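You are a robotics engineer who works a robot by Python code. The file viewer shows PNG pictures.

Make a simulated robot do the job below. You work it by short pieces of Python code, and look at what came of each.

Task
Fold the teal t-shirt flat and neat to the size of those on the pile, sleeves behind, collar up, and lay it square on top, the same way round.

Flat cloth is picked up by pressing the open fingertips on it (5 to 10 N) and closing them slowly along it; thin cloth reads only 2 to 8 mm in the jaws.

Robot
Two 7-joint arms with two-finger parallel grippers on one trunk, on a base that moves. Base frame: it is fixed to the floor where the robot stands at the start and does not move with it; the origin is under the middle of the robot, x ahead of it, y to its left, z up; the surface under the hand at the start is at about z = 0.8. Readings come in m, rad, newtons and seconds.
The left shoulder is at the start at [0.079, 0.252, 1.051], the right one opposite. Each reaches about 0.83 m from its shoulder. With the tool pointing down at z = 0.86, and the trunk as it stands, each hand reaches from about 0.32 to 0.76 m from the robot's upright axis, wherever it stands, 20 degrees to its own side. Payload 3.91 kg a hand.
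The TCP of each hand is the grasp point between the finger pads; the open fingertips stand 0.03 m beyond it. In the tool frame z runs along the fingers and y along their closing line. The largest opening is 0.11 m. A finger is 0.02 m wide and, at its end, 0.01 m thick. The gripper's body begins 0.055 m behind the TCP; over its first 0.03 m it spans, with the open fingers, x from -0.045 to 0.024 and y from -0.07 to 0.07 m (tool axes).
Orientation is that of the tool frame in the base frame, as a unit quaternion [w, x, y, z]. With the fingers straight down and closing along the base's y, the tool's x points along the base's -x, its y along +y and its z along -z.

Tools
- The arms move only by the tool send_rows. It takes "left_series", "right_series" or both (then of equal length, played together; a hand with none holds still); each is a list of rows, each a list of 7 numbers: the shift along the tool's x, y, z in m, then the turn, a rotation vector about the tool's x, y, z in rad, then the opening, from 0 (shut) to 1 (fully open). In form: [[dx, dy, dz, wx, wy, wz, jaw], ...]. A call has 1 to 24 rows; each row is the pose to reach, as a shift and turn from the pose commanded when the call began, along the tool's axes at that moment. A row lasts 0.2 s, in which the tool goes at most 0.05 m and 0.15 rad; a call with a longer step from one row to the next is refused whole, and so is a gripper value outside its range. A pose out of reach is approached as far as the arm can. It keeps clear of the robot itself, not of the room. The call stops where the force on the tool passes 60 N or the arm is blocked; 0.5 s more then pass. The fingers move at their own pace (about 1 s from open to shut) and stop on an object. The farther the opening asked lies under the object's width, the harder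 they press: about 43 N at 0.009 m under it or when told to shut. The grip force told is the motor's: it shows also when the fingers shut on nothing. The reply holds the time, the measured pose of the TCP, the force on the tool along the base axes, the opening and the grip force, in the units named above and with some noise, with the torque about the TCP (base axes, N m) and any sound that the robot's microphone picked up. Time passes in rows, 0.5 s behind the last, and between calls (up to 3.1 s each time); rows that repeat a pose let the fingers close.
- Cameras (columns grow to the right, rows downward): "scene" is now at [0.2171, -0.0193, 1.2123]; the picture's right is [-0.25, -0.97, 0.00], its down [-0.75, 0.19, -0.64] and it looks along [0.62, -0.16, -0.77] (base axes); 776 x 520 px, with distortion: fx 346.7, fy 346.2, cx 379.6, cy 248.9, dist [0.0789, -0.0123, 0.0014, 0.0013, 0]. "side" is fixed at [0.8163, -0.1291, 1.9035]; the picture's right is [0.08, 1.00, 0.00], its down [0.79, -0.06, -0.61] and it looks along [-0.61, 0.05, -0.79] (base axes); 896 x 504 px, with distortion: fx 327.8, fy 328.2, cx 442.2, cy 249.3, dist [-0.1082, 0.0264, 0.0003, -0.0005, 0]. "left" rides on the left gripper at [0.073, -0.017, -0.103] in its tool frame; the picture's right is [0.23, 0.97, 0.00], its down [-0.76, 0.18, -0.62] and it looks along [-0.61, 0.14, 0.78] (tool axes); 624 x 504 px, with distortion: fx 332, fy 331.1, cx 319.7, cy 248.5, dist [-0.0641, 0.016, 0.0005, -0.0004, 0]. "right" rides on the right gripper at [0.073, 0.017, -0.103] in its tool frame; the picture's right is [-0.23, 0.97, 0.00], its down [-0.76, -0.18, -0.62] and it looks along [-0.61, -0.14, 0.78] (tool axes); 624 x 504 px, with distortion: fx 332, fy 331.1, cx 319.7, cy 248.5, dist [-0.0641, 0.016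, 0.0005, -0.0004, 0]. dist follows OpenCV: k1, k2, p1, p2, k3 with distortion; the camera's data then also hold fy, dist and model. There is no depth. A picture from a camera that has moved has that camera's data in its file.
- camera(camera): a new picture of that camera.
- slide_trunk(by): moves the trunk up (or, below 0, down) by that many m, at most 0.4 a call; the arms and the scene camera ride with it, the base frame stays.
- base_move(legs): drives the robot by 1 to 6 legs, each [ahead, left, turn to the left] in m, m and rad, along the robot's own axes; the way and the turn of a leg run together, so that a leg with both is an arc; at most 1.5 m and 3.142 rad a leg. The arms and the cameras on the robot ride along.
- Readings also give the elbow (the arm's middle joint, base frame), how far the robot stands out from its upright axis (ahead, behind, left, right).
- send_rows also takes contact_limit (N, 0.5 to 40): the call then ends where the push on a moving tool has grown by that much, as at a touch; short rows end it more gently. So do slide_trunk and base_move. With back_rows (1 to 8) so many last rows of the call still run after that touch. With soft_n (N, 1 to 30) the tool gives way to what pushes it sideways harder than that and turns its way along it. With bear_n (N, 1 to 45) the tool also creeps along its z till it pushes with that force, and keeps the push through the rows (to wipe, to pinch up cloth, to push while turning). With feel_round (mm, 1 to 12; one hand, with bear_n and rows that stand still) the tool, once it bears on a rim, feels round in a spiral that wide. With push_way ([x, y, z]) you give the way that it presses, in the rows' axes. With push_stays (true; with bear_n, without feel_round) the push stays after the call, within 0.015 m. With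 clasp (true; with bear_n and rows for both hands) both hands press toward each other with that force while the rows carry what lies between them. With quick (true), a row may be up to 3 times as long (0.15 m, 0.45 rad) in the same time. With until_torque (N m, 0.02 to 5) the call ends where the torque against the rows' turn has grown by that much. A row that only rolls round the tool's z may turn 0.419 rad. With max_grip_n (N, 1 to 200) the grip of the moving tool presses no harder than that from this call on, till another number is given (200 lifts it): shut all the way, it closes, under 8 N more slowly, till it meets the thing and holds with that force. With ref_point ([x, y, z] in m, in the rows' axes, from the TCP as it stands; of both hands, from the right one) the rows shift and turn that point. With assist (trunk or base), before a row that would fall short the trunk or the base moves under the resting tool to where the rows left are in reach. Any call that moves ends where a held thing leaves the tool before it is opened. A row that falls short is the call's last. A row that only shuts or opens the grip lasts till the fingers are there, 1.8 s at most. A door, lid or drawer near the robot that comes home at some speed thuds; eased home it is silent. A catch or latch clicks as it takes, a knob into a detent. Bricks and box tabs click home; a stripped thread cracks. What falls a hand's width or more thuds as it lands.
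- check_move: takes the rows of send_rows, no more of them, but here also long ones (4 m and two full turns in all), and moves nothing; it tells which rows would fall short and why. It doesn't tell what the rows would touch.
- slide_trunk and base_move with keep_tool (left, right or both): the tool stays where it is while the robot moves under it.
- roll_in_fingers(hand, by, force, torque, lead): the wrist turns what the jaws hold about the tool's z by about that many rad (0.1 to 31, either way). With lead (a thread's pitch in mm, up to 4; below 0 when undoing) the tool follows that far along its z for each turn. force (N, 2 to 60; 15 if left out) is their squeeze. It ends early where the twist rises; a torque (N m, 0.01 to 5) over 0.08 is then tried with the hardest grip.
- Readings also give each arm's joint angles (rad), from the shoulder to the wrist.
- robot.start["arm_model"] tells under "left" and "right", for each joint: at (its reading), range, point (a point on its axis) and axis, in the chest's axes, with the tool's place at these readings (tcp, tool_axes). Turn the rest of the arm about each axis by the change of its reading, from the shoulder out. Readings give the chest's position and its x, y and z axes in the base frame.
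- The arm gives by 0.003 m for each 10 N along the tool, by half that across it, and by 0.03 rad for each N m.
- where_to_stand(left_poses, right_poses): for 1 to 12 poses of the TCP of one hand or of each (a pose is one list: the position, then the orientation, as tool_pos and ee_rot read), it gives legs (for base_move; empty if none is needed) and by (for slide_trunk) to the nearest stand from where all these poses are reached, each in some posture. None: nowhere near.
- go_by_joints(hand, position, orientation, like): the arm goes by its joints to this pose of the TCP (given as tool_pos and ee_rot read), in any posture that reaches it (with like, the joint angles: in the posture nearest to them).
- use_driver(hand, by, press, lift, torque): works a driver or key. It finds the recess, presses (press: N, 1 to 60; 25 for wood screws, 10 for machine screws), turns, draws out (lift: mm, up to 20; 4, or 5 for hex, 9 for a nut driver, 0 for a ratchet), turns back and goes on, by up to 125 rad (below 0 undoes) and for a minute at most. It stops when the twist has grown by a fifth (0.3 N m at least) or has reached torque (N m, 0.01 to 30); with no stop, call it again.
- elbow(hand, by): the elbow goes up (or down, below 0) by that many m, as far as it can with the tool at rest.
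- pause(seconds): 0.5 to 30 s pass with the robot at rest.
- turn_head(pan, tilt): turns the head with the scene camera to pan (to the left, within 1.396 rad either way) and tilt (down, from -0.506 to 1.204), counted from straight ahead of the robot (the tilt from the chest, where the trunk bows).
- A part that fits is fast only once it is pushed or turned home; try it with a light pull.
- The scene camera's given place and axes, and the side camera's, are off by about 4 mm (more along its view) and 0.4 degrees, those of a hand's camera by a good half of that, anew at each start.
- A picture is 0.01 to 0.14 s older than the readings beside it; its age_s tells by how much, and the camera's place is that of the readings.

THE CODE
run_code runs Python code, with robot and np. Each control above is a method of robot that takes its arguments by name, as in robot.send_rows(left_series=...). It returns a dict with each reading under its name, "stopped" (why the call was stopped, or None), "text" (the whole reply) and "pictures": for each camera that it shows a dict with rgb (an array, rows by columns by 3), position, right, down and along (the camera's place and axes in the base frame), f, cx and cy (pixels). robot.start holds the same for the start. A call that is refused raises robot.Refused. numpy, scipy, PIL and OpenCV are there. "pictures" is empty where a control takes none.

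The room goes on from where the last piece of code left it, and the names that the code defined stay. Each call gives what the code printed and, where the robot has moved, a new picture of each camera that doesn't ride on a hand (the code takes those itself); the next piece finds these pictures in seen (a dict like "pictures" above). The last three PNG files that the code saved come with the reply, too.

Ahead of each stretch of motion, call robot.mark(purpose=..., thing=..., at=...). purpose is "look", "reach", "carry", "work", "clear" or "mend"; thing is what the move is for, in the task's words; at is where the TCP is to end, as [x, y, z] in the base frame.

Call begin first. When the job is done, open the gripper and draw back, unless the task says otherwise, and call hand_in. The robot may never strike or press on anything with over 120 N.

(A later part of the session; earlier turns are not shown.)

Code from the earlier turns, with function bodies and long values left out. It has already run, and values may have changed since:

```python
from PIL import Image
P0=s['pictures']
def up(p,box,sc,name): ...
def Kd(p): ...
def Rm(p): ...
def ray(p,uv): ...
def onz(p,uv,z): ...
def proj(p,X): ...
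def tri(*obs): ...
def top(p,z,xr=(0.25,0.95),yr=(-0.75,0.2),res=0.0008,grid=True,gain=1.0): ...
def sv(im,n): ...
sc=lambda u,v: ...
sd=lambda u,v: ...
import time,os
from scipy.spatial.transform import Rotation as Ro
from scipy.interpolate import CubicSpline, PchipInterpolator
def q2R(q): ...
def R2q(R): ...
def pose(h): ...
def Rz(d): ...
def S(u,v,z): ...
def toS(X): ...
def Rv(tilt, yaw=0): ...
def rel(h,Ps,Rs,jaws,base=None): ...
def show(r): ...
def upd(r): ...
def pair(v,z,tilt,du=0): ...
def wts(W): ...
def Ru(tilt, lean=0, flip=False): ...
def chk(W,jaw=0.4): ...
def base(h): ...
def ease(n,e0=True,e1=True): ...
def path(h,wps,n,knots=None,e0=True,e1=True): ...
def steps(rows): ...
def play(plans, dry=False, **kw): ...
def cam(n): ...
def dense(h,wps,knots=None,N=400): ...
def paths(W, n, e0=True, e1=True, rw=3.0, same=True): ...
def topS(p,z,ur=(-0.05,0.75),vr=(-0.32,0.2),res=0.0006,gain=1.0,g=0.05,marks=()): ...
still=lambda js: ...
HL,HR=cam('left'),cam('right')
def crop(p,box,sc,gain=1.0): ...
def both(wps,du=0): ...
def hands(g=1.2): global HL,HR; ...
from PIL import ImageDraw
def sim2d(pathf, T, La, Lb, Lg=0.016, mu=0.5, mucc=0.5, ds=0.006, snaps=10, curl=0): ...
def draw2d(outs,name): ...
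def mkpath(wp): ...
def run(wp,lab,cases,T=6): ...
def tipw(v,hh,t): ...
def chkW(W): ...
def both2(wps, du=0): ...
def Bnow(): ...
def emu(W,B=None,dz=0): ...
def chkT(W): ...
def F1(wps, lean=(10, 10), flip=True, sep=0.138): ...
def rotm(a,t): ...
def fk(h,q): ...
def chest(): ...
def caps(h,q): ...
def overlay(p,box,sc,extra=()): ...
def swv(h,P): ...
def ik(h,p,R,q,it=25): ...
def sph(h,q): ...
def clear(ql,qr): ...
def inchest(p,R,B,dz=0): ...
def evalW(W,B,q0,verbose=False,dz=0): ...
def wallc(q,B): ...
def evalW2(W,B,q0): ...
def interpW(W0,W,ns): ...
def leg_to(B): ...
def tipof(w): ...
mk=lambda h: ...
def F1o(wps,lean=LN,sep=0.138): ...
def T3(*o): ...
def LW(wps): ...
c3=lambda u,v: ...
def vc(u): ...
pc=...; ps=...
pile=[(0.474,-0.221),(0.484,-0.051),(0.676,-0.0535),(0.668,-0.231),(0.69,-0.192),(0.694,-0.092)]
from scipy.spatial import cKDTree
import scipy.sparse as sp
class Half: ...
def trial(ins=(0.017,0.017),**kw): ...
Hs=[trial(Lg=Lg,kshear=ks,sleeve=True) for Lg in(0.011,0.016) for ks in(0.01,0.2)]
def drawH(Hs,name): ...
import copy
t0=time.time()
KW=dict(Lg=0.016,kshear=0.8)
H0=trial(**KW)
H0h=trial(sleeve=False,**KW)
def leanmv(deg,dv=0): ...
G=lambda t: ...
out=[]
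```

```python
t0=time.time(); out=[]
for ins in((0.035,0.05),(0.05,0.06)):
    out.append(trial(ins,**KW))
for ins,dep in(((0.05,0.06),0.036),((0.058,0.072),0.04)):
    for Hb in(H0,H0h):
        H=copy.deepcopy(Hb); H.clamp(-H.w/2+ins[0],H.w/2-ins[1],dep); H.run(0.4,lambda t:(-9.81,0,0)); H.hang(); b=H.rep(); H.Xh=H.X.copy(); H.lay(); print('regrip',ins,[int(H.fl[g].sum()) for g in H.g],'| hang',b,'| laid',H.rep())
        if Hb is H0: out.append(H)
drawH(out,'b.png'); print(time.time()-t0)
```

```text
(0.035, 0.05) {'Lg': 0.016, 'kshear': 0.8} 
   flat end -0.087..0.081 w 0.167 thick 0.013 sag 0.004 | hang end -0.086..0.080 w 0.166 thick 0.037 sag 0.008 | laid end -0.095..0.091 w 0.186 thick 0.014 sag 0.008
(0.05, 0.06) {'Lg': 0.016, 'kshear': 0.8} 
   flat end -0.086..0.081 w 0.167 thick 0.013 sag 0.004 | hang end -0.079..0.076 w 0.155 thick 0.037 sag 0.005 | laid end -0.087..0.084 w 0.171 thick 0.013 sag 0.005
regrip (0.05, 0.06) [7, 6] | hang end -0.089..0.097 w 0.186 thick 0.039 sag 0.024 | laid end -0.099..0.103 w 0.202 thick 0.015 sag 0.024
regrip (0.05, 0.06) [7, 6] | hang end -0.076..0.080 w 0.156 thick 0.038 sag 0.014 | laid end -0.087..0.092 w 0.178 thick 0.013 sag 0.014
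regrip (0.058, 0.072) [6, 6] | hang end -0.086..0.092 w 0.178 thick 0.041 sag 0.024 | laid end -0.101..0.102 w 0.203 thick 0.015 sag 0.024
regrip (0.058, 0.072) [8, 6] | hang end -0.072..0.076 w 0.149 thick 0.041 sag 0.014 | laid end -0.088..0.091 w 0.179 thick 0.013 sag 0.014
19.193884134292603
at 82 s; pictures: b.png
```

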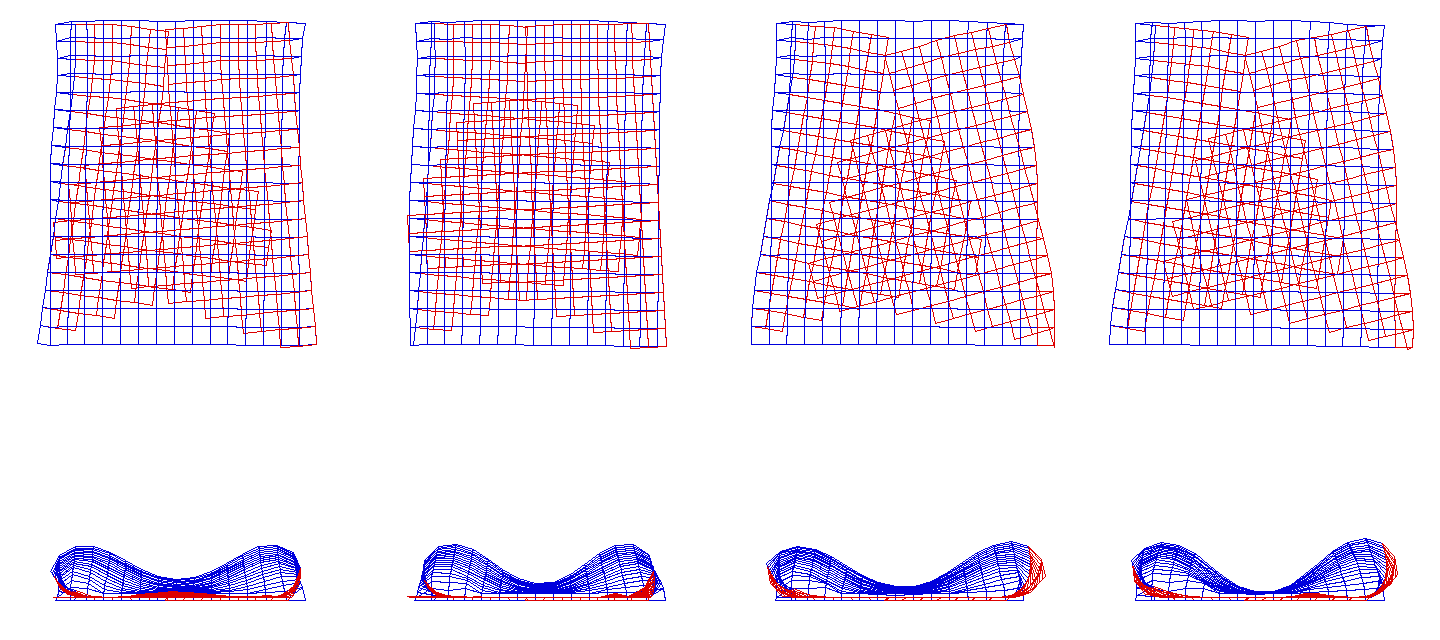

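```python
class Shirt:
    def __init__(s,Lg=0.016,kshear=0.8,mn=-0.093,mf=0.075,mu=0.6,mut=0.4,ds=0.012):
        s.ds=ds; s.mu=mu; s.mut=mut; ms=(np.arange(45)-22)*ds; ss=(np.arange(38)-17)*ds
        Sg,Mg=np.meshgrid(ss,ms,indexing='ij'); am=np.abs(Mg); U=Sg+0.209
        ins=((am<=0.169)|((U>0.245+np.maximum(0,am-0.204)*1.6)&(am<0.262)))&(U<0.452-np.maximum(0,am-0.055)*0.47)&(U<0.43+am*0.4)
        idx=-np.ones(ins.shape,int); idx[ins]=np.arange(ins.sum()); s.S=Sg[ins]; s.M=Mg[ins]; N=s.N=ins.sum()
        def pr(*offs):
            P=np.pad(idx,2,constant_values=-1); A=np.stack([P[2+a:2+a+idx.shape[0],2+b:2+b+idx.shape[1]].ravel() for a,b in offs],1); return A[(A>=0).all(1)]
        E1=np.vstack([pr((0,0),(1,0)),pr((0,0),(0,1))]); E2=np.vstack([pr((0,0),(1,1)),pr((1,0),(0,1))]); E=np.vstack([E1,E2])
        s.l0=np.r_[np.full(len(E1),ds),np.full(len(E2),ds*2**.5)]; s.k=np.r_[np.full(len(E1),6e5),np.full(len(E2),6e5*kshear)]
        mk=lambda A,w:sp.csr_matrix((np.tile(w,len(A)),(np.repeat(np.arange(len(A)),len(w)),A.ravel())),shape=(len(A),N))
        s.D=mk(E,[-1.,1]); s.DT=s.D.T.tocsr(); s.Q=pr((0,0),(1,0),(1,1),(0,1)); s.QS=s.S[s.Q].mean(1); s.QM=s.M[s.Q].mean(1)
        B=sp.vstack([mk(pr((-1,0),(0,0),(1,0)),[1.,-2,1]),mk(pr((0,-1),(0,0),(0,1)),[1.,-2,1]),mk(s.Q,[1.,-1,1,-1])*2**.5]); s.B=(B.T@B).tocsr()*9.81*Lg**3/ds**4
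        m=s.M; v=np.where(m>mf,2*mf-m,np.where(m<mn,2*mn-m,m))-(mn+mf)/2; s.fl=(m>mf+0.003)|(m<mn-0.003); s.w=mf-mn
        s.X=np.c_[s.S+0.207,v-0.139,0.801+np.where(m>mf+.003,0.002,np.where(m<mn-.003,0.006,0.010))]; s.V=np.zeros((N,3)); s.g=[]; s.side={}
    def run(s,T,mv=None,damp=4):
        dt=5e-4; n=int(T/dt); X,V=s.X,s.V; fix=np.concatenate(s.g) if s.g else np.zeros(0,int); Xp=X.copy()
        for it in range(n):
            if it%10==0:
                Qp=X[s.Q]; C=Qp.mean(1); dd,jj=cKDTree(C).query(X,k=9,distance_upper_bound=0.0105); I,K=np.nonzero(np.isfinite(dd)); J=jj[I,K]
                ok=np.maximum(np.abs(s.M[I]-s.QM[J]),np.abs(s.S[I]-s.QS[J]))>0.02; I=I[ok]; J=J[ok]
                e1=(Qp[J,1]+Qp[J,2]-Qp[J,0]-Qp[J,3])/2; e2=(Qp[J,3]+Qp[J,2]-Qp[J,0]-Qp[J,1])/2; d=X[I]-C[J]
                a=(d*e1).sum(1)/(e1*e1).sum(1)+.5; b=(d*e2).sum(1)/(e2*e2).sum(1)+.5; nn=np.cross(e2,e1); nn/=np.linalg.norm(nn,axis=1)[:,None]
                ok=(a>=-.05)&(a<1.05)&(b>=-.05)&(b<1.05); I,J,a,b,nn=I[ok],J[ok],a[ok].clip(0,1),b[ok].clip(0,1),nn[ok]
                Cm=sp.csr_matrix((np.c_[np.ones(len(I)),-(1-a)*(1-b),-a*(1-b),-a*b,-(1-a)*b].ravel(),(np.repeat(np.arange(len(I)),5),np.c_[I,s.Q[J]].ravel())),shape=(len(I),s.N)); CT=Cm.T.tocsr()
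                nn*=np.sign(((Cm@X)*nn).sum(1)+1e-12)[:,None]
                if mv: Vf=(mv(min(1,(it+10)/n))-X[fix])/(10*dt)
                else: Vf=0
                # floor: table, and the pile as a box with a chamfered rim
                du=np.minimum(X[:,0]-0.472,0.680-X[:,0]); dv=np.minimum(X[:,1]+0.228,-0.05-X[:,1]); dt_=0.857-X[:,2]
                cand=np.c_[du,dv,dt_,(du+dt_-0.008)/2**.5,(dv+dt_-0.008)/2**.5]; kk=cand.argmin(1); near=cand.min(1)>-0.006
                Nn=np.zeros((s.N,3)); Nn[:,2]=1; su=np.sign(X[:,0]-0.576); sv2=np.sign(X[:,1]+0.139)
                Nb=np.c_[su*((kk==0)+(kk==3)/2**.5),sv2*((kk==1)+(kk==4)/2**.5),(kk==2)+(kk>2)/2**.5]; Nn[near]=Nb[near]
                off=np.where(near,(X*Nn).sum(1)+cand.min(1),0.801)+0.0015; mm=np.where(near,s.mu,s.mut)
            d=s.D@X; l=np.sqrt(np.einsum('ij,ij->i',d,d)); F=-(s.DT@(((s.k*(l-s.l0)+40*np.einsum('ij,ij->i',s.D@V,d)/l)/l)[:,None]*d))-s.B@X-damp*V; F[:,2]-=9.81
            fn=np.maximum(0,0.003-np.einsum('ij,ij->i',Cm@X,nn))*1e5; vr=Cm@V; vt=vr-np.einsum('ij,ij->i',vr,nn)[:,None]*nn; sv_=np.sqrt(np.einsum('ij,ij->i',vt,vt))+1e-9
            F+=CT@(fn[:,None]*nn-(np.minimum(300*sv_,s.mu*fn)/sv_)[:,None]*vt)
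            V+=dt*F; vn=np.einsum('ij,ij->i',V,Nn); pen=np.maximum(0,np.minimum((off-np.einsum('ij,ij->i',X,Nn))/dt,0.2)-vn); vt=V-vn[:,None]*Nn
            V+=pen[:,None]*Nn-vt*np.minimum(1,mm*pen/(np.sqrt(np.einsum('ij,ij->i',vt,vt))+1e-12))[:,None]; V[fix]=Vf; X+=dt*V
            np.maximum(X[:,2],0.8015,out=X[:,2])
    def pinch(s,cs,uc=None):
        # standard pinch closing along u at lateral places cs
        uc=s.X[(s.S==0)&~s.fl,0].mean() if uc is None else uc
        s.g=[np.nonzero((np.abs(s.X[:,1]-c)<0.0125)&(np.abs(s.S)<0.026))[0] for c in cs]; f=np.concatenate(s.g); X0=s.X[f].copy(); a=s.S[f]; lay=np.where(s.fl[f],0.0015,0.0045)
        def mv(t):
            th=t*np.pi/2*0.97; return np.c_[uc+a*np.cos(th)+np.sign(a)*lay*np.sin(th),X0[:,1],X0[:,2]*(1-t)+t*(0.801+lay)+(0.024-np.abs(a))*np.sin(th)]
        s.run(0.8,mv); s.hp=np.array([uc,0.803,0.,0.]); s.loc=s.X[f]-[uc,0,0.803]; s.sg=np.concatenate([np.full(len(g),k*2-1.) for k,g in enumerate(s.g)])
    def move(s,wps,T):
        W=np.array([s.hp]+[list(w)+[0]*(4-len(w)) for w in wps],float); d=np.r_[0,np.cumsum(np.linalg.norm(np.diff(W,axis=0)*[1,1,.001,2],axis=1))]; f=PchipInterpolator(d/d[-1],W)
        def mv(t):
            u,z,a,cv=f(t*t*(3-2*t)*.5+t*.5); a=np.radians(a); L=s.loc
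            return np.c_[u+L[:,0]*np.cos(a)-L[:,2]*np.sin(a),L[:,1]-s.sg*cv,z+L[:,0]*np.sin(a)+L[:,2]*np.cos(a)]
        s.run(T,mv); s.hp=W[-1]
    def rep(s):
        o=[]
        for nm,e in(('hem',s.S<-0.17),('mid',np.abs(s.S)<0.03),('col',(s.S>0.16))): o.append('%s %.3f (u %.3f)'%(nm,np.ptp(s.X[e,1]),s.X[e,0].mean()))
        return ' '.join(o)+' top %.3f'%s.X[:,2].max()
def drawS(L,name,ur=(0.0,0.8)):
    k=900; Wd=int((ur[1]-ur[0])*k); im=Image.new('RGB',(Wd*2,480*((len(L)+1)//2)),'white'); D=ImageDraw.Draw(im)
    for n,(lab,H) in enumerate(L):
        ox,oy=(n%2)*Wd,(n//2)*480; D.text((ox+4,oy+2),lab+' '+H.rep(),fill='black')
        D.rectangle([ox+(0.472-ur[0])*k,oy+470-0.056*k,ox+(0.68-ur[0])*k,oy+470],outline='black')
        for q in H.Q:
            col=(220,0,0) if H.fl[q].all() else (0,0,220)
            D.polygon([(ox+(H.X[i,0]-ur[0])*k,oy+120-(H.X[i,1]+0.139)*k) for i in q],outline=col)
            D.polygon([(ox+(H.X[i,0]-ur[0])*k,oy+470-(H.X[i,2]-0.801)*k) for i in q],outline=col)
    im.save(name)
LIFT=[(0.212,0.825,0),(0.242,0.868,0),(0.315,0.96,2),(0.378,1.04,5),(0.395,1.095,8)]
DOWN=[(0.726,1.040,27),(0.705,1.016,28),(0.66,1.007,30),(0.61,0.989,33),(0.555,0.951,38),(0.517,0.908,43),(0.496,0.878,45)]
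t0=time.time(); cp=copy.deepcopy
A0=Shirt(); A0.run(0.5); A=cp(A0); A.pinch([-0.139-0.067,-0.139+0.067]); A1=cp(A); A.move(LIFT,2.0); A.move([(0.66,1.097,18),(0.715,1.082,27)],1.8); A.run(0.5); A2=cp(A); A.move(DOWN,2.5); A.run(0.3); A3=A
drawS([('strip',A0),('pinch',A1),('hang',A2),('laid',A3)],'a.png'); print(A3.rep(),time.time()-t0)
```

```text
hem 0.189 (u 0.668) mid 0.167 (u 0.492) col 0.204 (u 0.665) top 0.897 13.577988147735596
at 82 s; pictures: a.png
```

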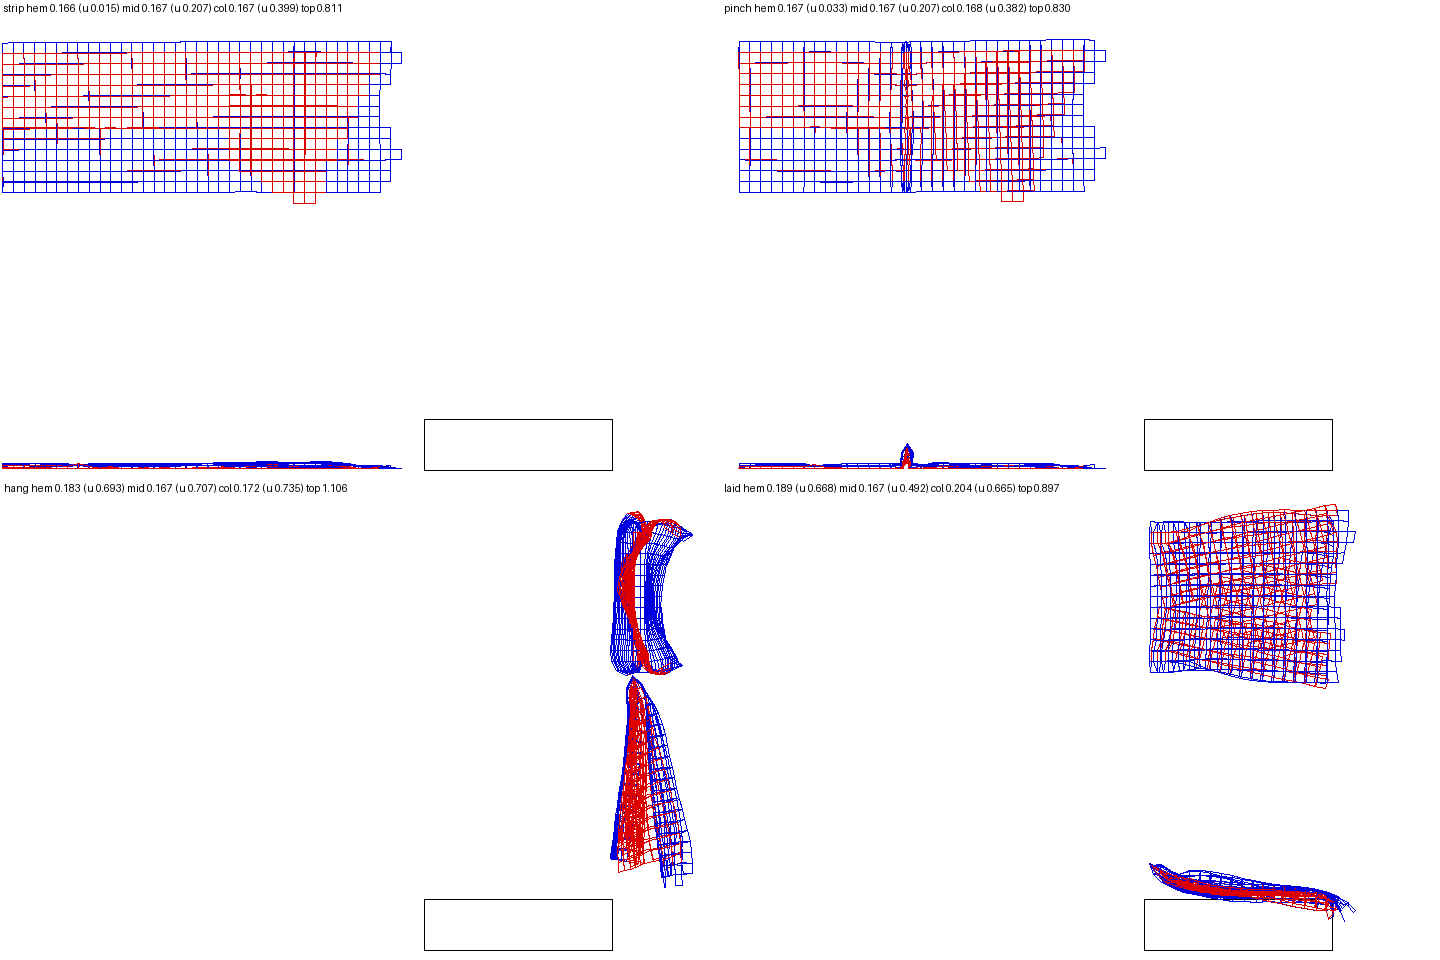

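```python
t0=time.time(); L=[]
for cv in(0.008,0.016,0.03):
    A=cp(A2); A.move([(0.716,1.075,27,cv)],1.0); A.run(0.4); b=A.rep(); Ah=cp(A)
    A.move([(*w,cv*k) for w,k in zip(DOWN,(1,1,1,1,0.7,0.3,0))],2.5); A.run(0.3); print(cv,b,'|',A.rep()); L+=[('hang %.3f'%cv,Ah),('laid',A)]
drawS(L,'a.png',(0.35,0.8)); print(time.time()-t0)
```

```text
0.008 hem 0.177 (u 0.705) mid 0.151 (u 0.701) col 0.162 (u 0.746) top 1.099 | hem 0.189 (u 0.668) mid 0.167 (u 0.492) col 0.200 (u 0.666) top 0.897
0.016 hem 0.163 (u 0.707) mid 0.135 (u 0.699) col 0.152 (u 0.749) top 1.099 | hem 0.189 (u 0.668) mid 0.167 (u 0.492) col 0.199 (u 0.666) top 0.897
0.03 hem 0.143 (u 0.712) mid 0.107 (u 0.695) col 0.127 (u 0.750) top 1.099 | hem 0.190 (u 0.662) mid 0.167 (u 0.490) col 0.167 (u 0.665) top 0.897
20.099469423294067
at 82 s; pictures: a.png
```

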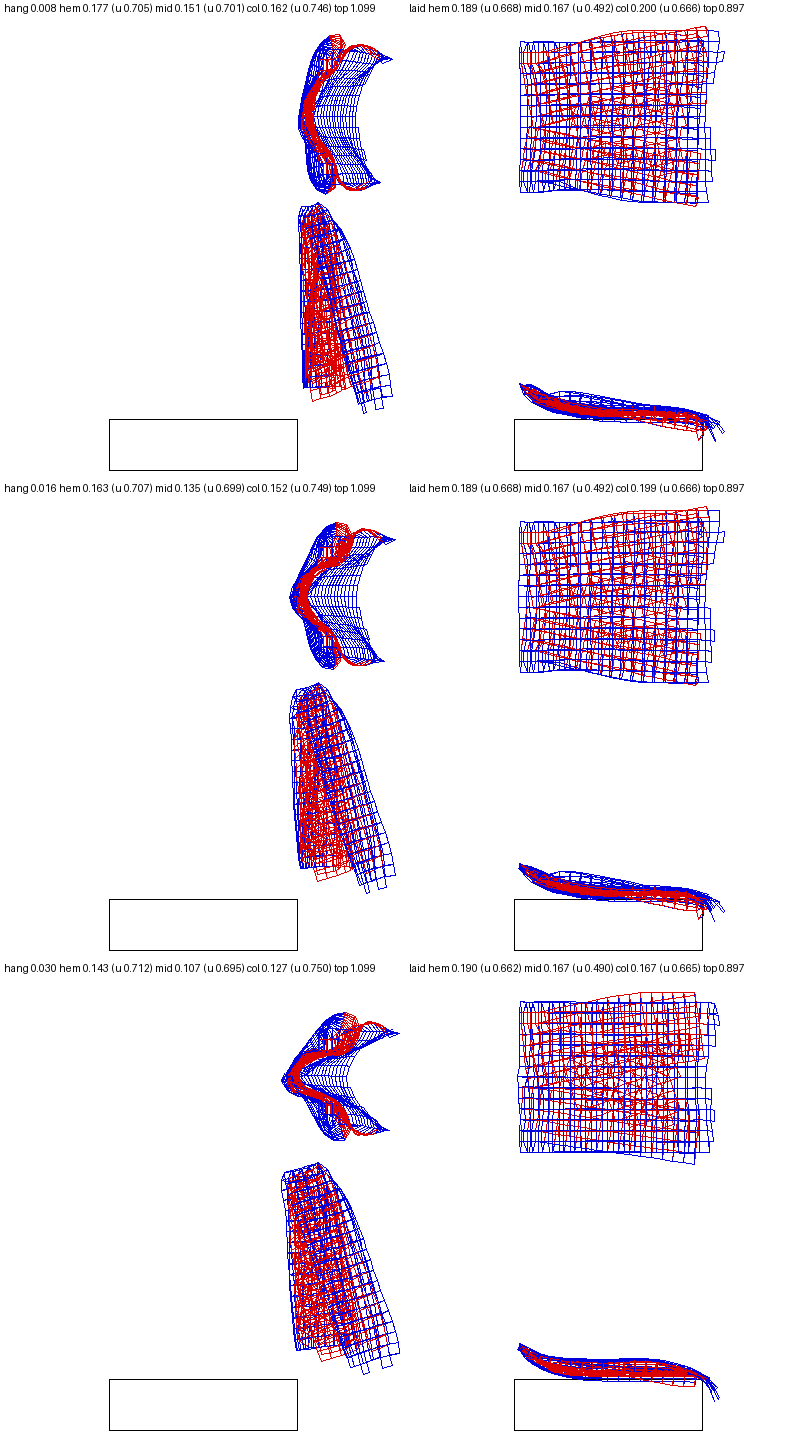

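```python
def full(A,cs):
    A=cp(A); A.pinch([-0.139+c for c in cs]); A.move(LIFT,2.0); A.move([(0.66,1.097,18),(0.715,1.082,27)],1.6); A.run(0.3); A.move(DOWN,2.3); A.run(0.2); return A
t0=time.time(); L=[]
for cs in((-0.048,0.036),(-0.036,0.024),(-0.024,0.012)):
    A=full(A0,cs); print(cs,A.rep()); L.append((str(cs),A))
drawS(L,'b.png',(0.35,0.8)); print(time.time()-t0)
```

```text
(-0.048, 0.036) hem 0.180 (u 0.660) mid 0.167 (u 0.489) col 0.179 (u 0.663) top 0.897
(-0.036, 0.024) hem 0.168 (u 0.660) mid 0.167 (u 0.489) col 0.167 (u 0.663) top 0.897
(-0.024, 0.012) hem 0.156 (u 0.661) mid 0.164 (u 0.488) col 0.166 (u 0.664) top 0.897
38.39235973358154
at 82 s; pictures: b.png
```

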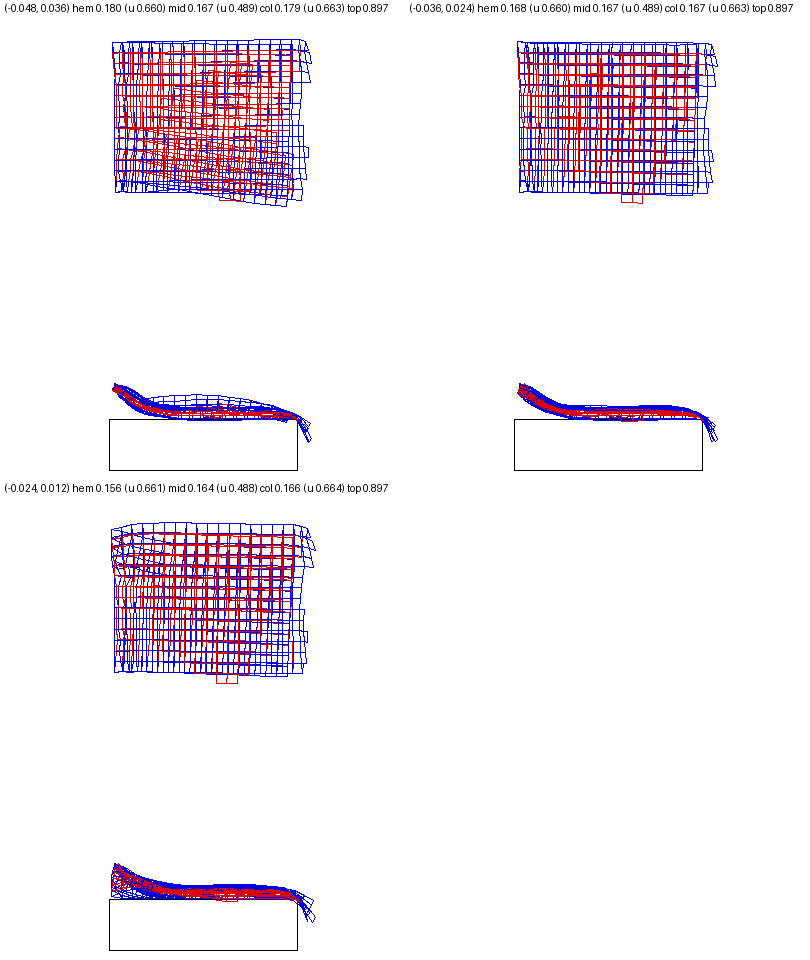

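```python
def shifted(A,du):
    A=cp(A); A.X[:,0]+=du; A.hp=A.hp+np.array([du,0,0,0]); return A
def splits(A,mut,wp1,wp2):
    A=shifted(A,-0.585); A.mut=mut; A.move([(0.13,1.03,0)],0.8); A.run(0.2); A.move(wp1,1.2); B=cp(A); A.move(wp2[:2],1.0); C=cp(A); A.move(wp2[2:],1.4); A.run(0.2); return B,C,A
wp1=[(0.11,1.0,0),(0.02,0.984,0)]
wp2=[(0.03,0.972,0),(0.09,0.955,0),(0.15,0.90,0),(0.185,0.84,0),(0.19,0.808,0)]
t0=time.time(); L=[]
for mut in(0.35,0.55):
    B,C,D_=splits(A2,mut,wp1,wp2); L+=[('s1 %.2f'%mut,B),('s2',C),('s3',D_)]; print(D_.rep())
drawS(L,'a.png',(-0.1,0.5)); print(time.time()-t0)
```

```text
hem 0.177 (u 0.024) mid 0.167 (u 0.191) col 0.197 (u 0.082) top 0.836
hem 0.184 (u 0.025) mid 0.167 (u 0.191) col 0.178 (u 0.074) top 0.835
15.447029113769531
at 82 s; pictures: a.png
```

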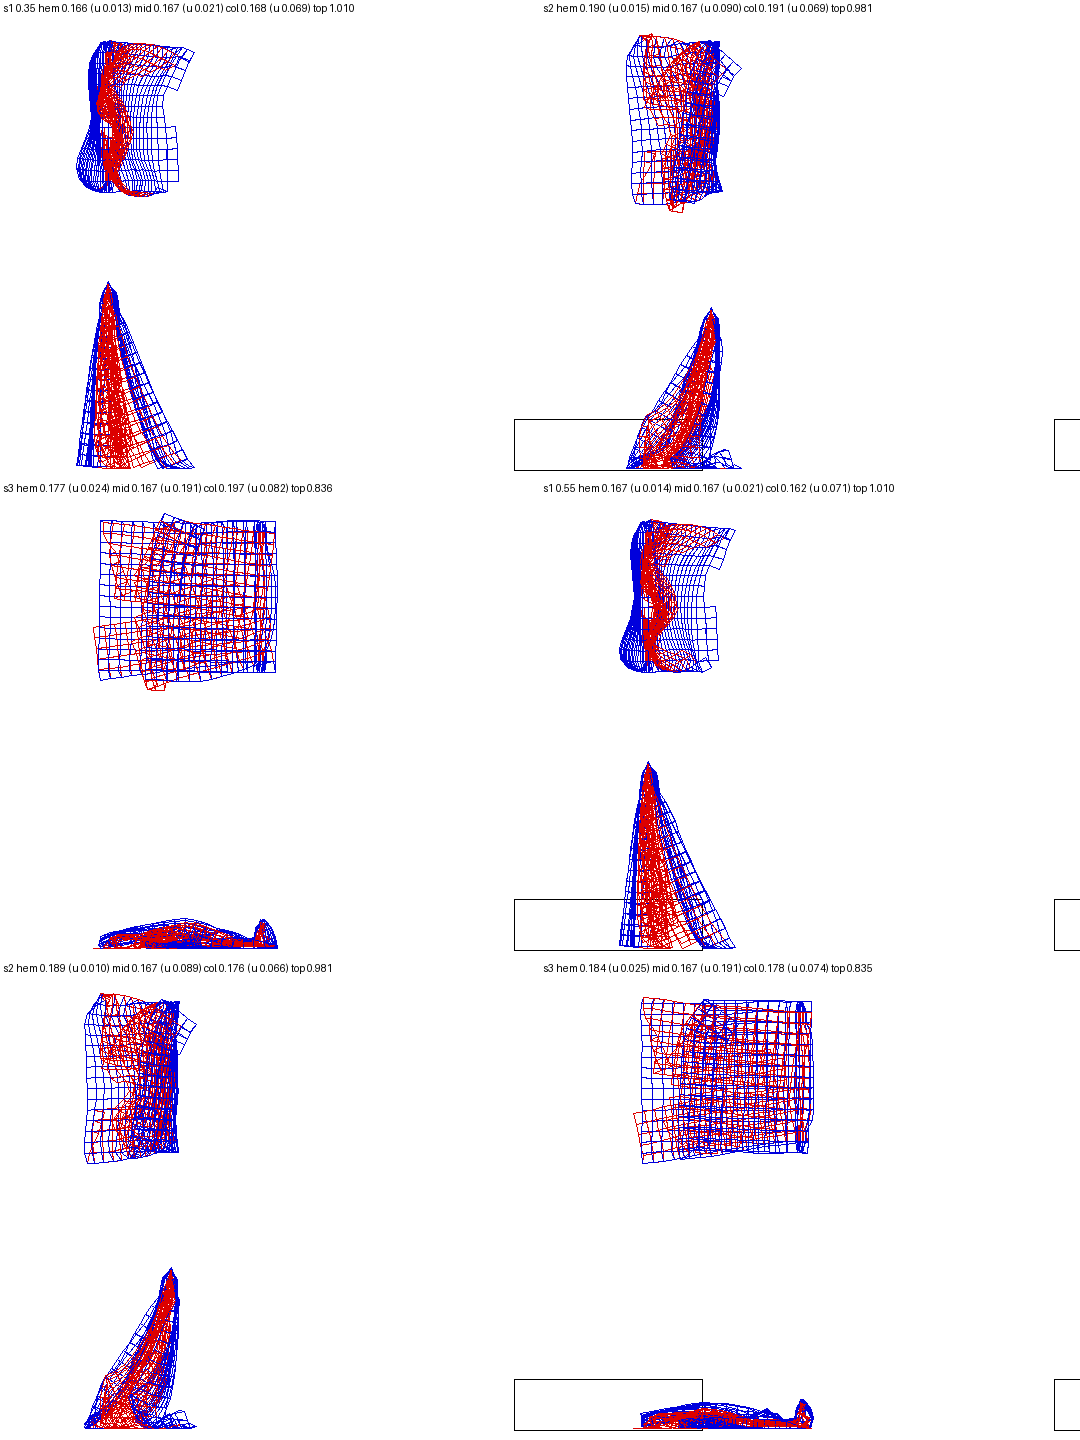

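```python
print('hem near',T3((HR,(160,108)),(pc,(433,288)))[0],'col near',T3((HR,(143,118)),(pc,(435,281)))[0])
for z in(0.855,0.865,0.875): print(z,'hem far',toS(onz(HL,(471,69),z)).round(3),'col far',toS(onz(HL,(491,68),z)).round(3),'blue far',toS(onz(HL,(340,119),z-0.015)).round(3))
t0=time.time(); L=[]
for nm,cv,ks in(('a',0.04,(1,1,1,1,0.7,0.3,0)),('b',0.03,(1,1,1,1,1,1,0)),('c',0.04,(1,1,1,1,1,1,0)),('d',0.024,(1,1,1,1,1,0.6,0))):
    A=cp(A2); A.move([(0.716,1.075,27,cv)],0.9); A.run(0.2)
    A.move([(*w,cv*k) for w,k in zip(DOWN,ks)],2.6); A.run(0.3); print(nm,cv,A.rep()); L+=[(nm,A)]
drawS(L,'a.png',(0.3,0.85)); print(time.time()-t0)
```

```text
hem near [ 0.6733 -0.2311  0.8674] col near [ 0.6766 -0.2299  0.8821]
0.855 hem far [ 0.656 -0.014  0.855] col far [ 0.694 -0.014  0.855] blue far [ 0.542 -0.044  0.84 ]
0.865 hem far [ 0.63  -0.01   0.865] col far [ 0.665 -0.01   0.865] blue far [ 0.529 -0.038  0.85 ]
0.875 hem far [ 0.605 -0.006  0.875] col far [ 0.635 -0.006  0.875] blue far [ 0.517 -0.032  0.86 ]
a 0.04 hem 0.188 (u 0.662) mid 0.167 (u 0.490) col 0.145 (u 0.664) top 0.897
b 0.03 hem 0.189 (u 0.662) mid 0.167 (u 0.490) col 0.167 (u 0.665) top 0.897
c 0.04 hem 0.176 (u 0.660) mid 0.167 (u 0.490) col 0.117 (u 0.662) top 0.897
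d 0.024 hem 0.182 (u 0.662) mid 0.167 (u 0.491) col 0.177 (u 0.666) top 0.897
27.542479515075684
at 82 s; pictures: a.png
```

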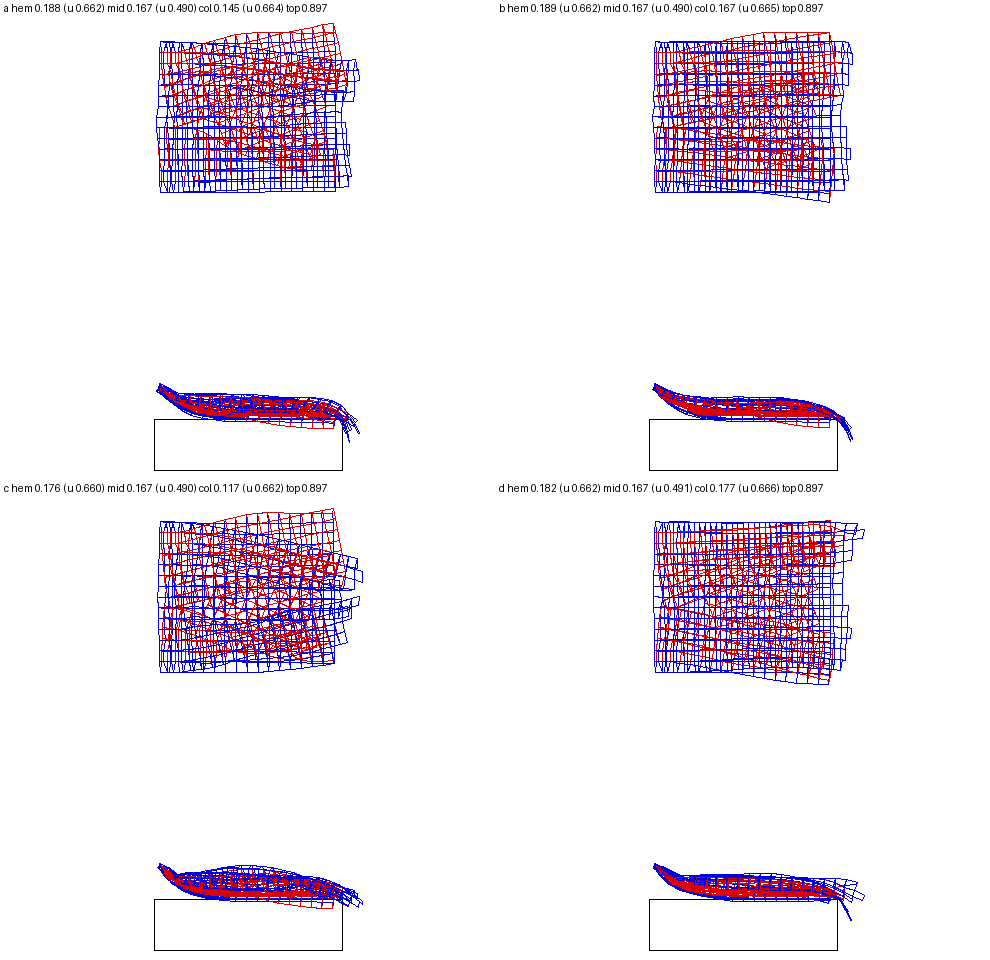

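```python
t0=time.time(); L=[]
for mu in(0.6,0.4):
    A=cp(A2); A.mu=mu; A.X[:,0]-=0.255; A.X[:,2]+=0.0; A.hp=A.hp+np.array([-0.255,0,0,0])
    A.move([(0.462,1.05,20),(0.42,1.03,15),(0.36,0.995,10),(0.335,0.975,5)],1.6); L.append(('A-frame mu%.1f'%mu,cp(A)))
    A.move([(0.39,0.955,0),(0.44,0.92,0)],1.0); L.append(('push',cp(A)))
    A.move([(0.48,0.875,0)],0.8); A.run(0.2); L.append(('down',A))
drawS(L,'a.png',(0.2,0.8)); print(time.time()-t0)
```

```text
11.024388074874878
at 82 s; pictures: a.png
```

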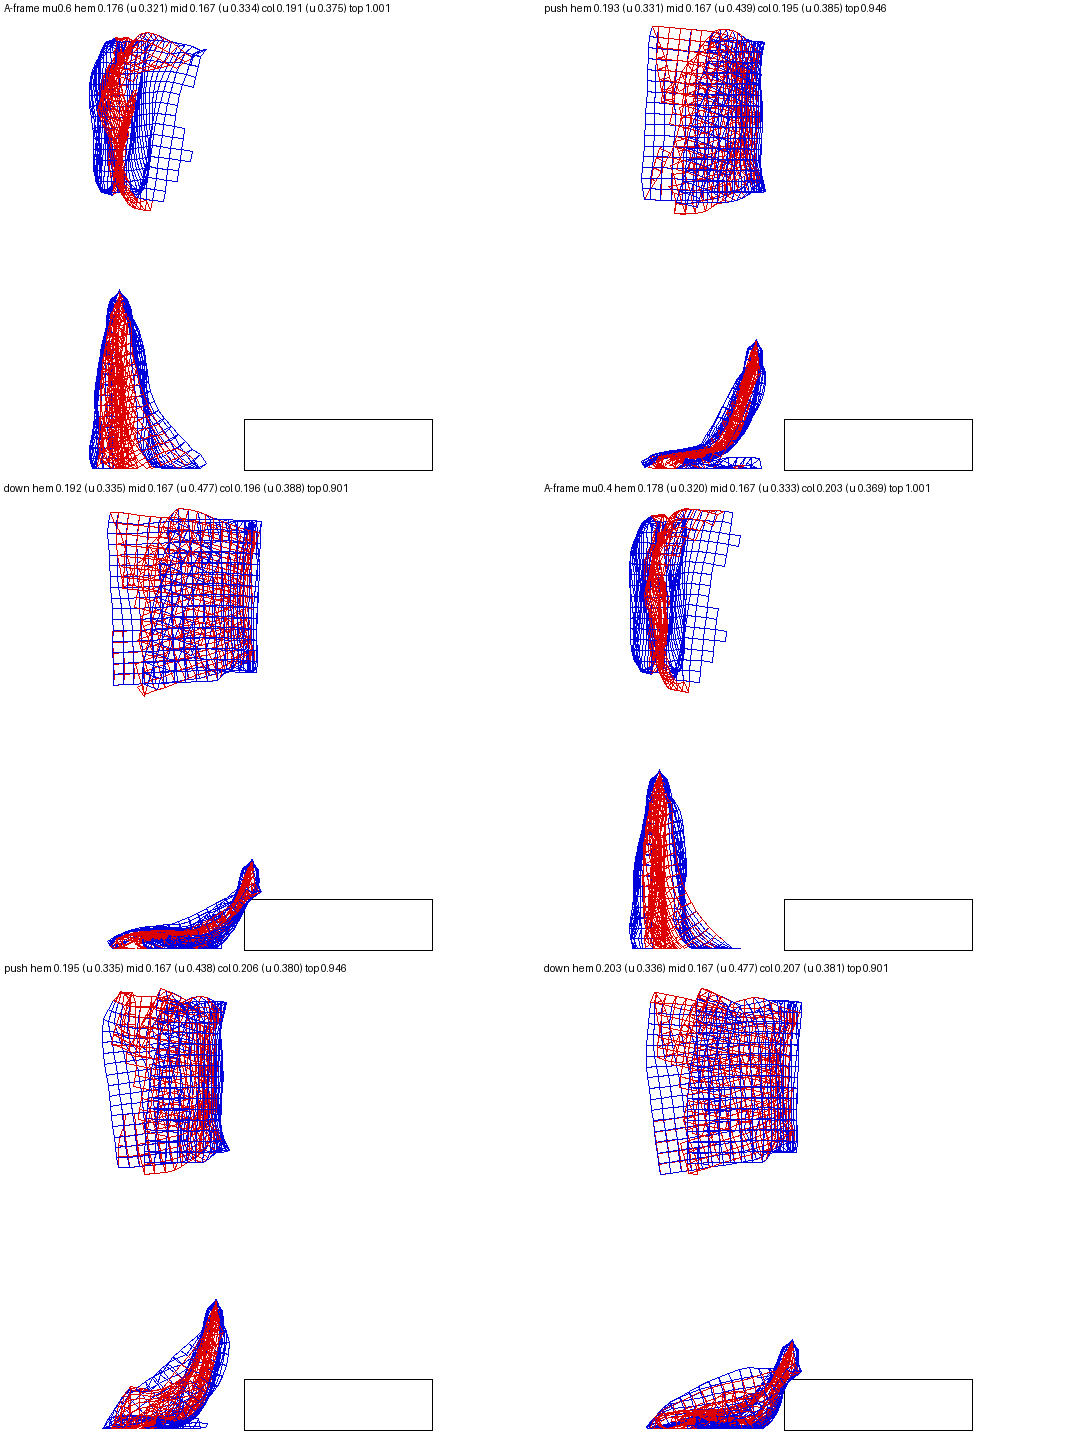

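```python
def Rsim(a,ro,yw): return (Ro.from_euler('z',yw,degrees=True)*Ro.from_euler('x',ro,degrees=True)*Ro.from_euler('y',-a,degrees=True)).as_matrix()
def to6(A):
    A=cp(A); A.h6=np.array([A.hp[0],-0.139,A.hp[1],A.hp[2],0,0]); A.L6=A.loc+[0,0.139,0]; return A
def move6(A,wps,T):
    W=np.array([A.h6]+[list(w) for w in wps],float); d=np.r_[0,np.cumsum(np.linalg.norm(np.diff(W,axis=0)*[1,1,1,.001,.002,.002],axis=1))]; f=PchipInterpolator(d/d[-1],W)
    def mv(t):
        q=f(t*t*(3-2*t)*.5+t*.5); return q[:3]+A.L6@Rsim(*q[3:]).T
    A.run(T,mv); A.h6=W[-1]
def sides(A):
    # material place of the two folds at hem and shoulder, and the inner sag of the flaps
    o=[]; R=Rsim(0,*A.h6[4:]); Y=(A.X-A.h6[:3])@R
    for nm,e in(('hem',A.S<-0.17),('col',A.S>0.16)):
        i=np.nonzero(e)[0]; o.append('%s v %.3f..%.3f m %.3f/%.3f'%(nm,Y[i,1].min(),Y[i,1].max(),A.M[i[Y[i,1].argmin()]],A.M[i[Y[i,1].argmax()]]))
    for m in(-0.156,0.156):
        a=np.argmin(np.abs(A.S)+np.abs(A.M-m)); b=np.argmin(np.abs(A.S)+np.abs(A.M-(-0.024 if m<0 else 0))); o.append('sag %.3f'%np.linalg.norm(A.X[a]-A.X[b]))
    return ' | '.join(o)
def rolldown(ro,u0=0.0,v=-0.139,z0=0.0,end=None):
    out=[]
    for (u,z,t),ph in zip(DOWN,(0,8,20,35,55,75,90)):
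        p=np.radians(ph); out.append((u+u0,v,z+z0+abs(ro)*0.0012*np.cos(p),t,ro*np.cos(p),ro*np.sin(p)))
    return out
t0=time.time(); L=[]; RES={}
print('base',sides(to6(A3)))
for ro in(20,32):
    A=to6(A2); move6(A,[(0.72,-0.139,1.11,27,ro,0)],1.0); A.run(0.6); print(ro,'hang',sides(A)); L.append(('hang %d'%ro,cp(A)))
    A.X[:,0]-=0.35; A.h6[0]-=0.35; A.X[:,2]-=0.056; A.h6[2]-=0.056
    move6(A,rolldown(ro,-0.35,z0=-0.056),2.5); A.run(0.2); print(ro,'laid',sides(A)); L.append(('laid',A)); RES[ro]=A
drawS(L,'a.png',(0.05,0.85)); print(time.time()-t0)
```

```text
base hem v -0.092..0.096 m -0.108/0.084 | col v -0.098..0.106 m -0.120/0.096 | sag 0.013 | sag 0.021
20 hang hem v -0.109..0.074 m -0.120/0.072 | col v -0.107..0.077 m -0.144/0.084 | sag 0.019 | sag 0.015
20 laid hem v -0.113..0.104 m -0.132/0.096 | col v -0.115..0.103 m -0.144/0.084 | sag 0.022 | sag 0.018
32 hang hem v -0.122..0.061 m -0.132/0.072 | col v -0.136..0.057 m -0.156/0.084 | sag 0.026 | sag 0.013
32 laid hem v -0.095..0.106 m -0.132/0.072 | col v -0.125..0.103 m -0.156/0.084 | sag 0.026 | sag 0.015
14.134002923965454
at 82 s; pictures: a.png
```

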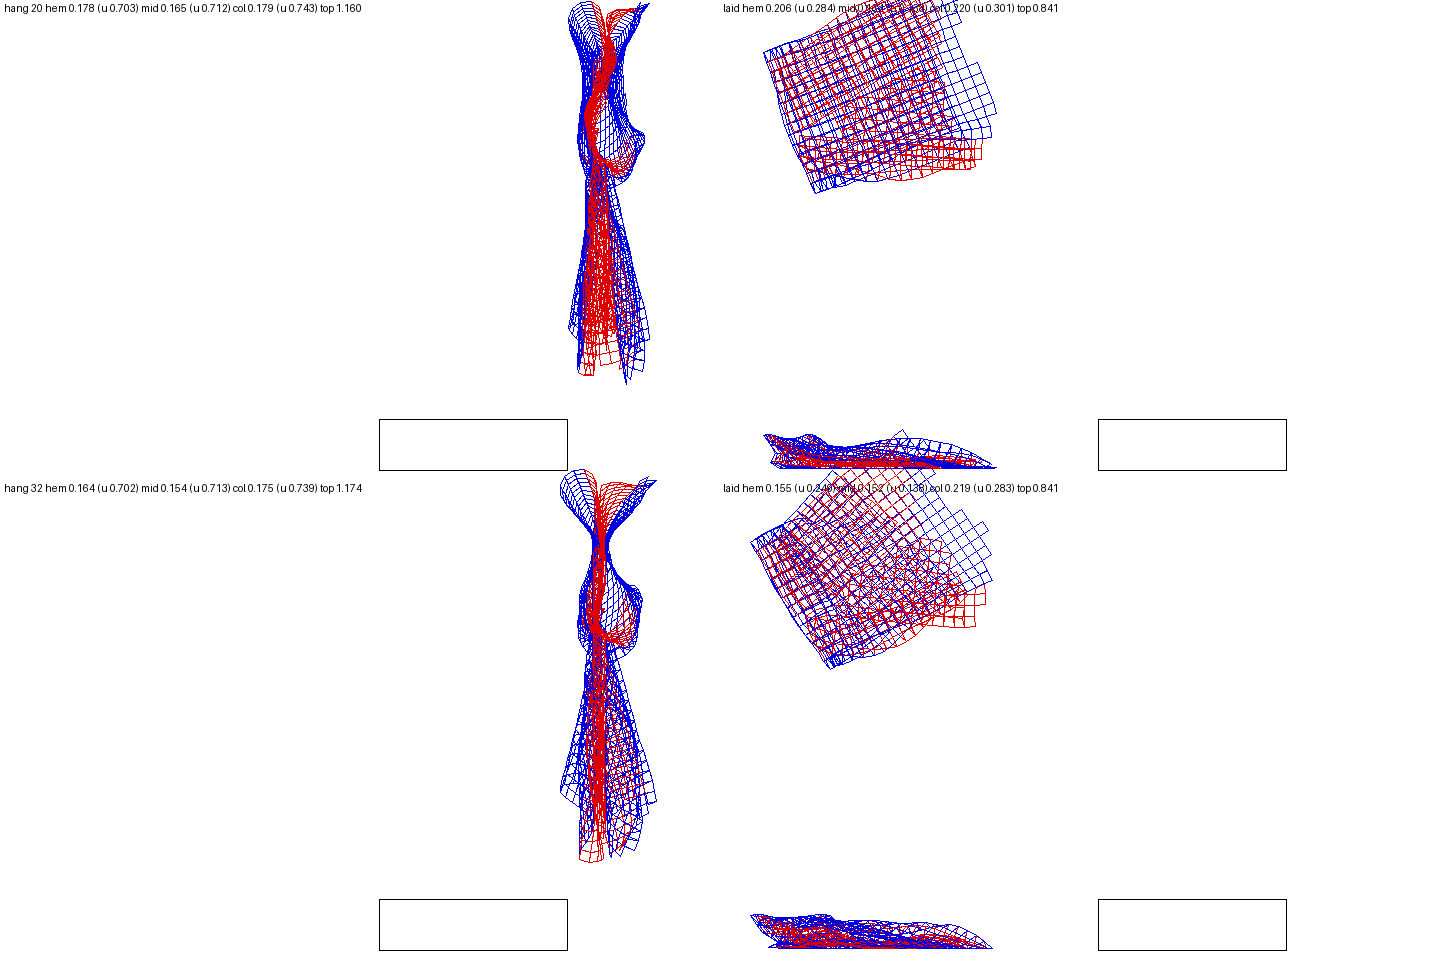

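```python
def hangstate(**kw):
    A=Shirt(**kw); A.run(0.4); A.pinch([-0.139-0.070,-0.139+0.070]); A.move(LIFT,1.8); A.move([(0.66,1.097,18),(0.715,1.082,27)],1.4); A.run(0.5); return A
def bb(A): 
    lo,hi=np.percentile(A.X[:,1],[2,98]); return 'bbox %.3f p2 %.3f zmax(u>.55) %.3f'%(np.ptp(A.X[:,1]),hi-lo,A.X[A.X[:,0]>0.55,2].max())
t0=time.time(); HS={}
for nm,kw in(('m1',dict(Lg=0.012,mu=0.4,kshear=0.5)),('m2',dict(Lg=0.02,mu=0.3,kshear=0.4))):
    H=hangstate(**kw); A=cp(H); A.move(DOWN,2.3); A.run(0.2); HS[nm]=(H,A); print(nm,A.rep(),bb(A))
    for cv,ks in((0.024,(1,1,1,1,1,0.6,0)),(0.032,(1,1,1,1,1,1,0))):
        A=cp(H); A.move([(0.716,1.075,27,cv)],0.8); A.move([(*w,cv*k) for w,k in zip(DOWN,ks)],2.5); A.run(0.2); print('  ',cv,A.rep(),bb(A)); HS[nm,cv]=A
drawS([('m1',HS['m1'][1]),('m2',HS['m2'][1])]+[(str(k),HS[k]) for k in(('m1',0.024),('m2',0.024),('m1',0.032),('m2',0.032))],'a.png',(0.3,0.85)); print(time.time()-t0)
```

```text
m1 hem 0.185 (u 0.660) mid 0.167 (u 0.492) col 0.221 (u 0.663) top 0.897 bbox 0.221 p2 0.188 zmax(u>.55) 0.885
   0.024 hem 0.176 (u 0.658) mid 0.167 (u 0.491) col 0.204 (u 0.663) top 0.897 bbox 0.204 p2 0.179 zmax(u>.55) 0.887
   0.032 hem 0.177 (u 0.658) mid 0.167 (u 0.490) col 0.194 (u 0.661) top 0.897 bbox 0.196 p2 0.179 zmax(u>.55) 0.883
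m2 hem 0.199 (u 0.660) mid 0.167 (u 0.492) col 0.223 (u 0.665) top 0.897 bbox 0.223 p2 0.190 zmax(u>.55) 0.886
   0.024 hem 0.199 (u 0.660) mid 0.167 (u 0.492) col 0.211 (u 0.665) top 0.897 bbox 0.212 p2 0.186 zmax(u>.55) 0.885
   0.032 hem 0.189 (u 0.660) mid 0.167 (u 0.491) col 0.207 (u 0.665) top 0.897 bbox 0.207 p2 0.183 zmax(u>.55) 0.886
48.5893394947052
at 82 s; pictures: a.png
```

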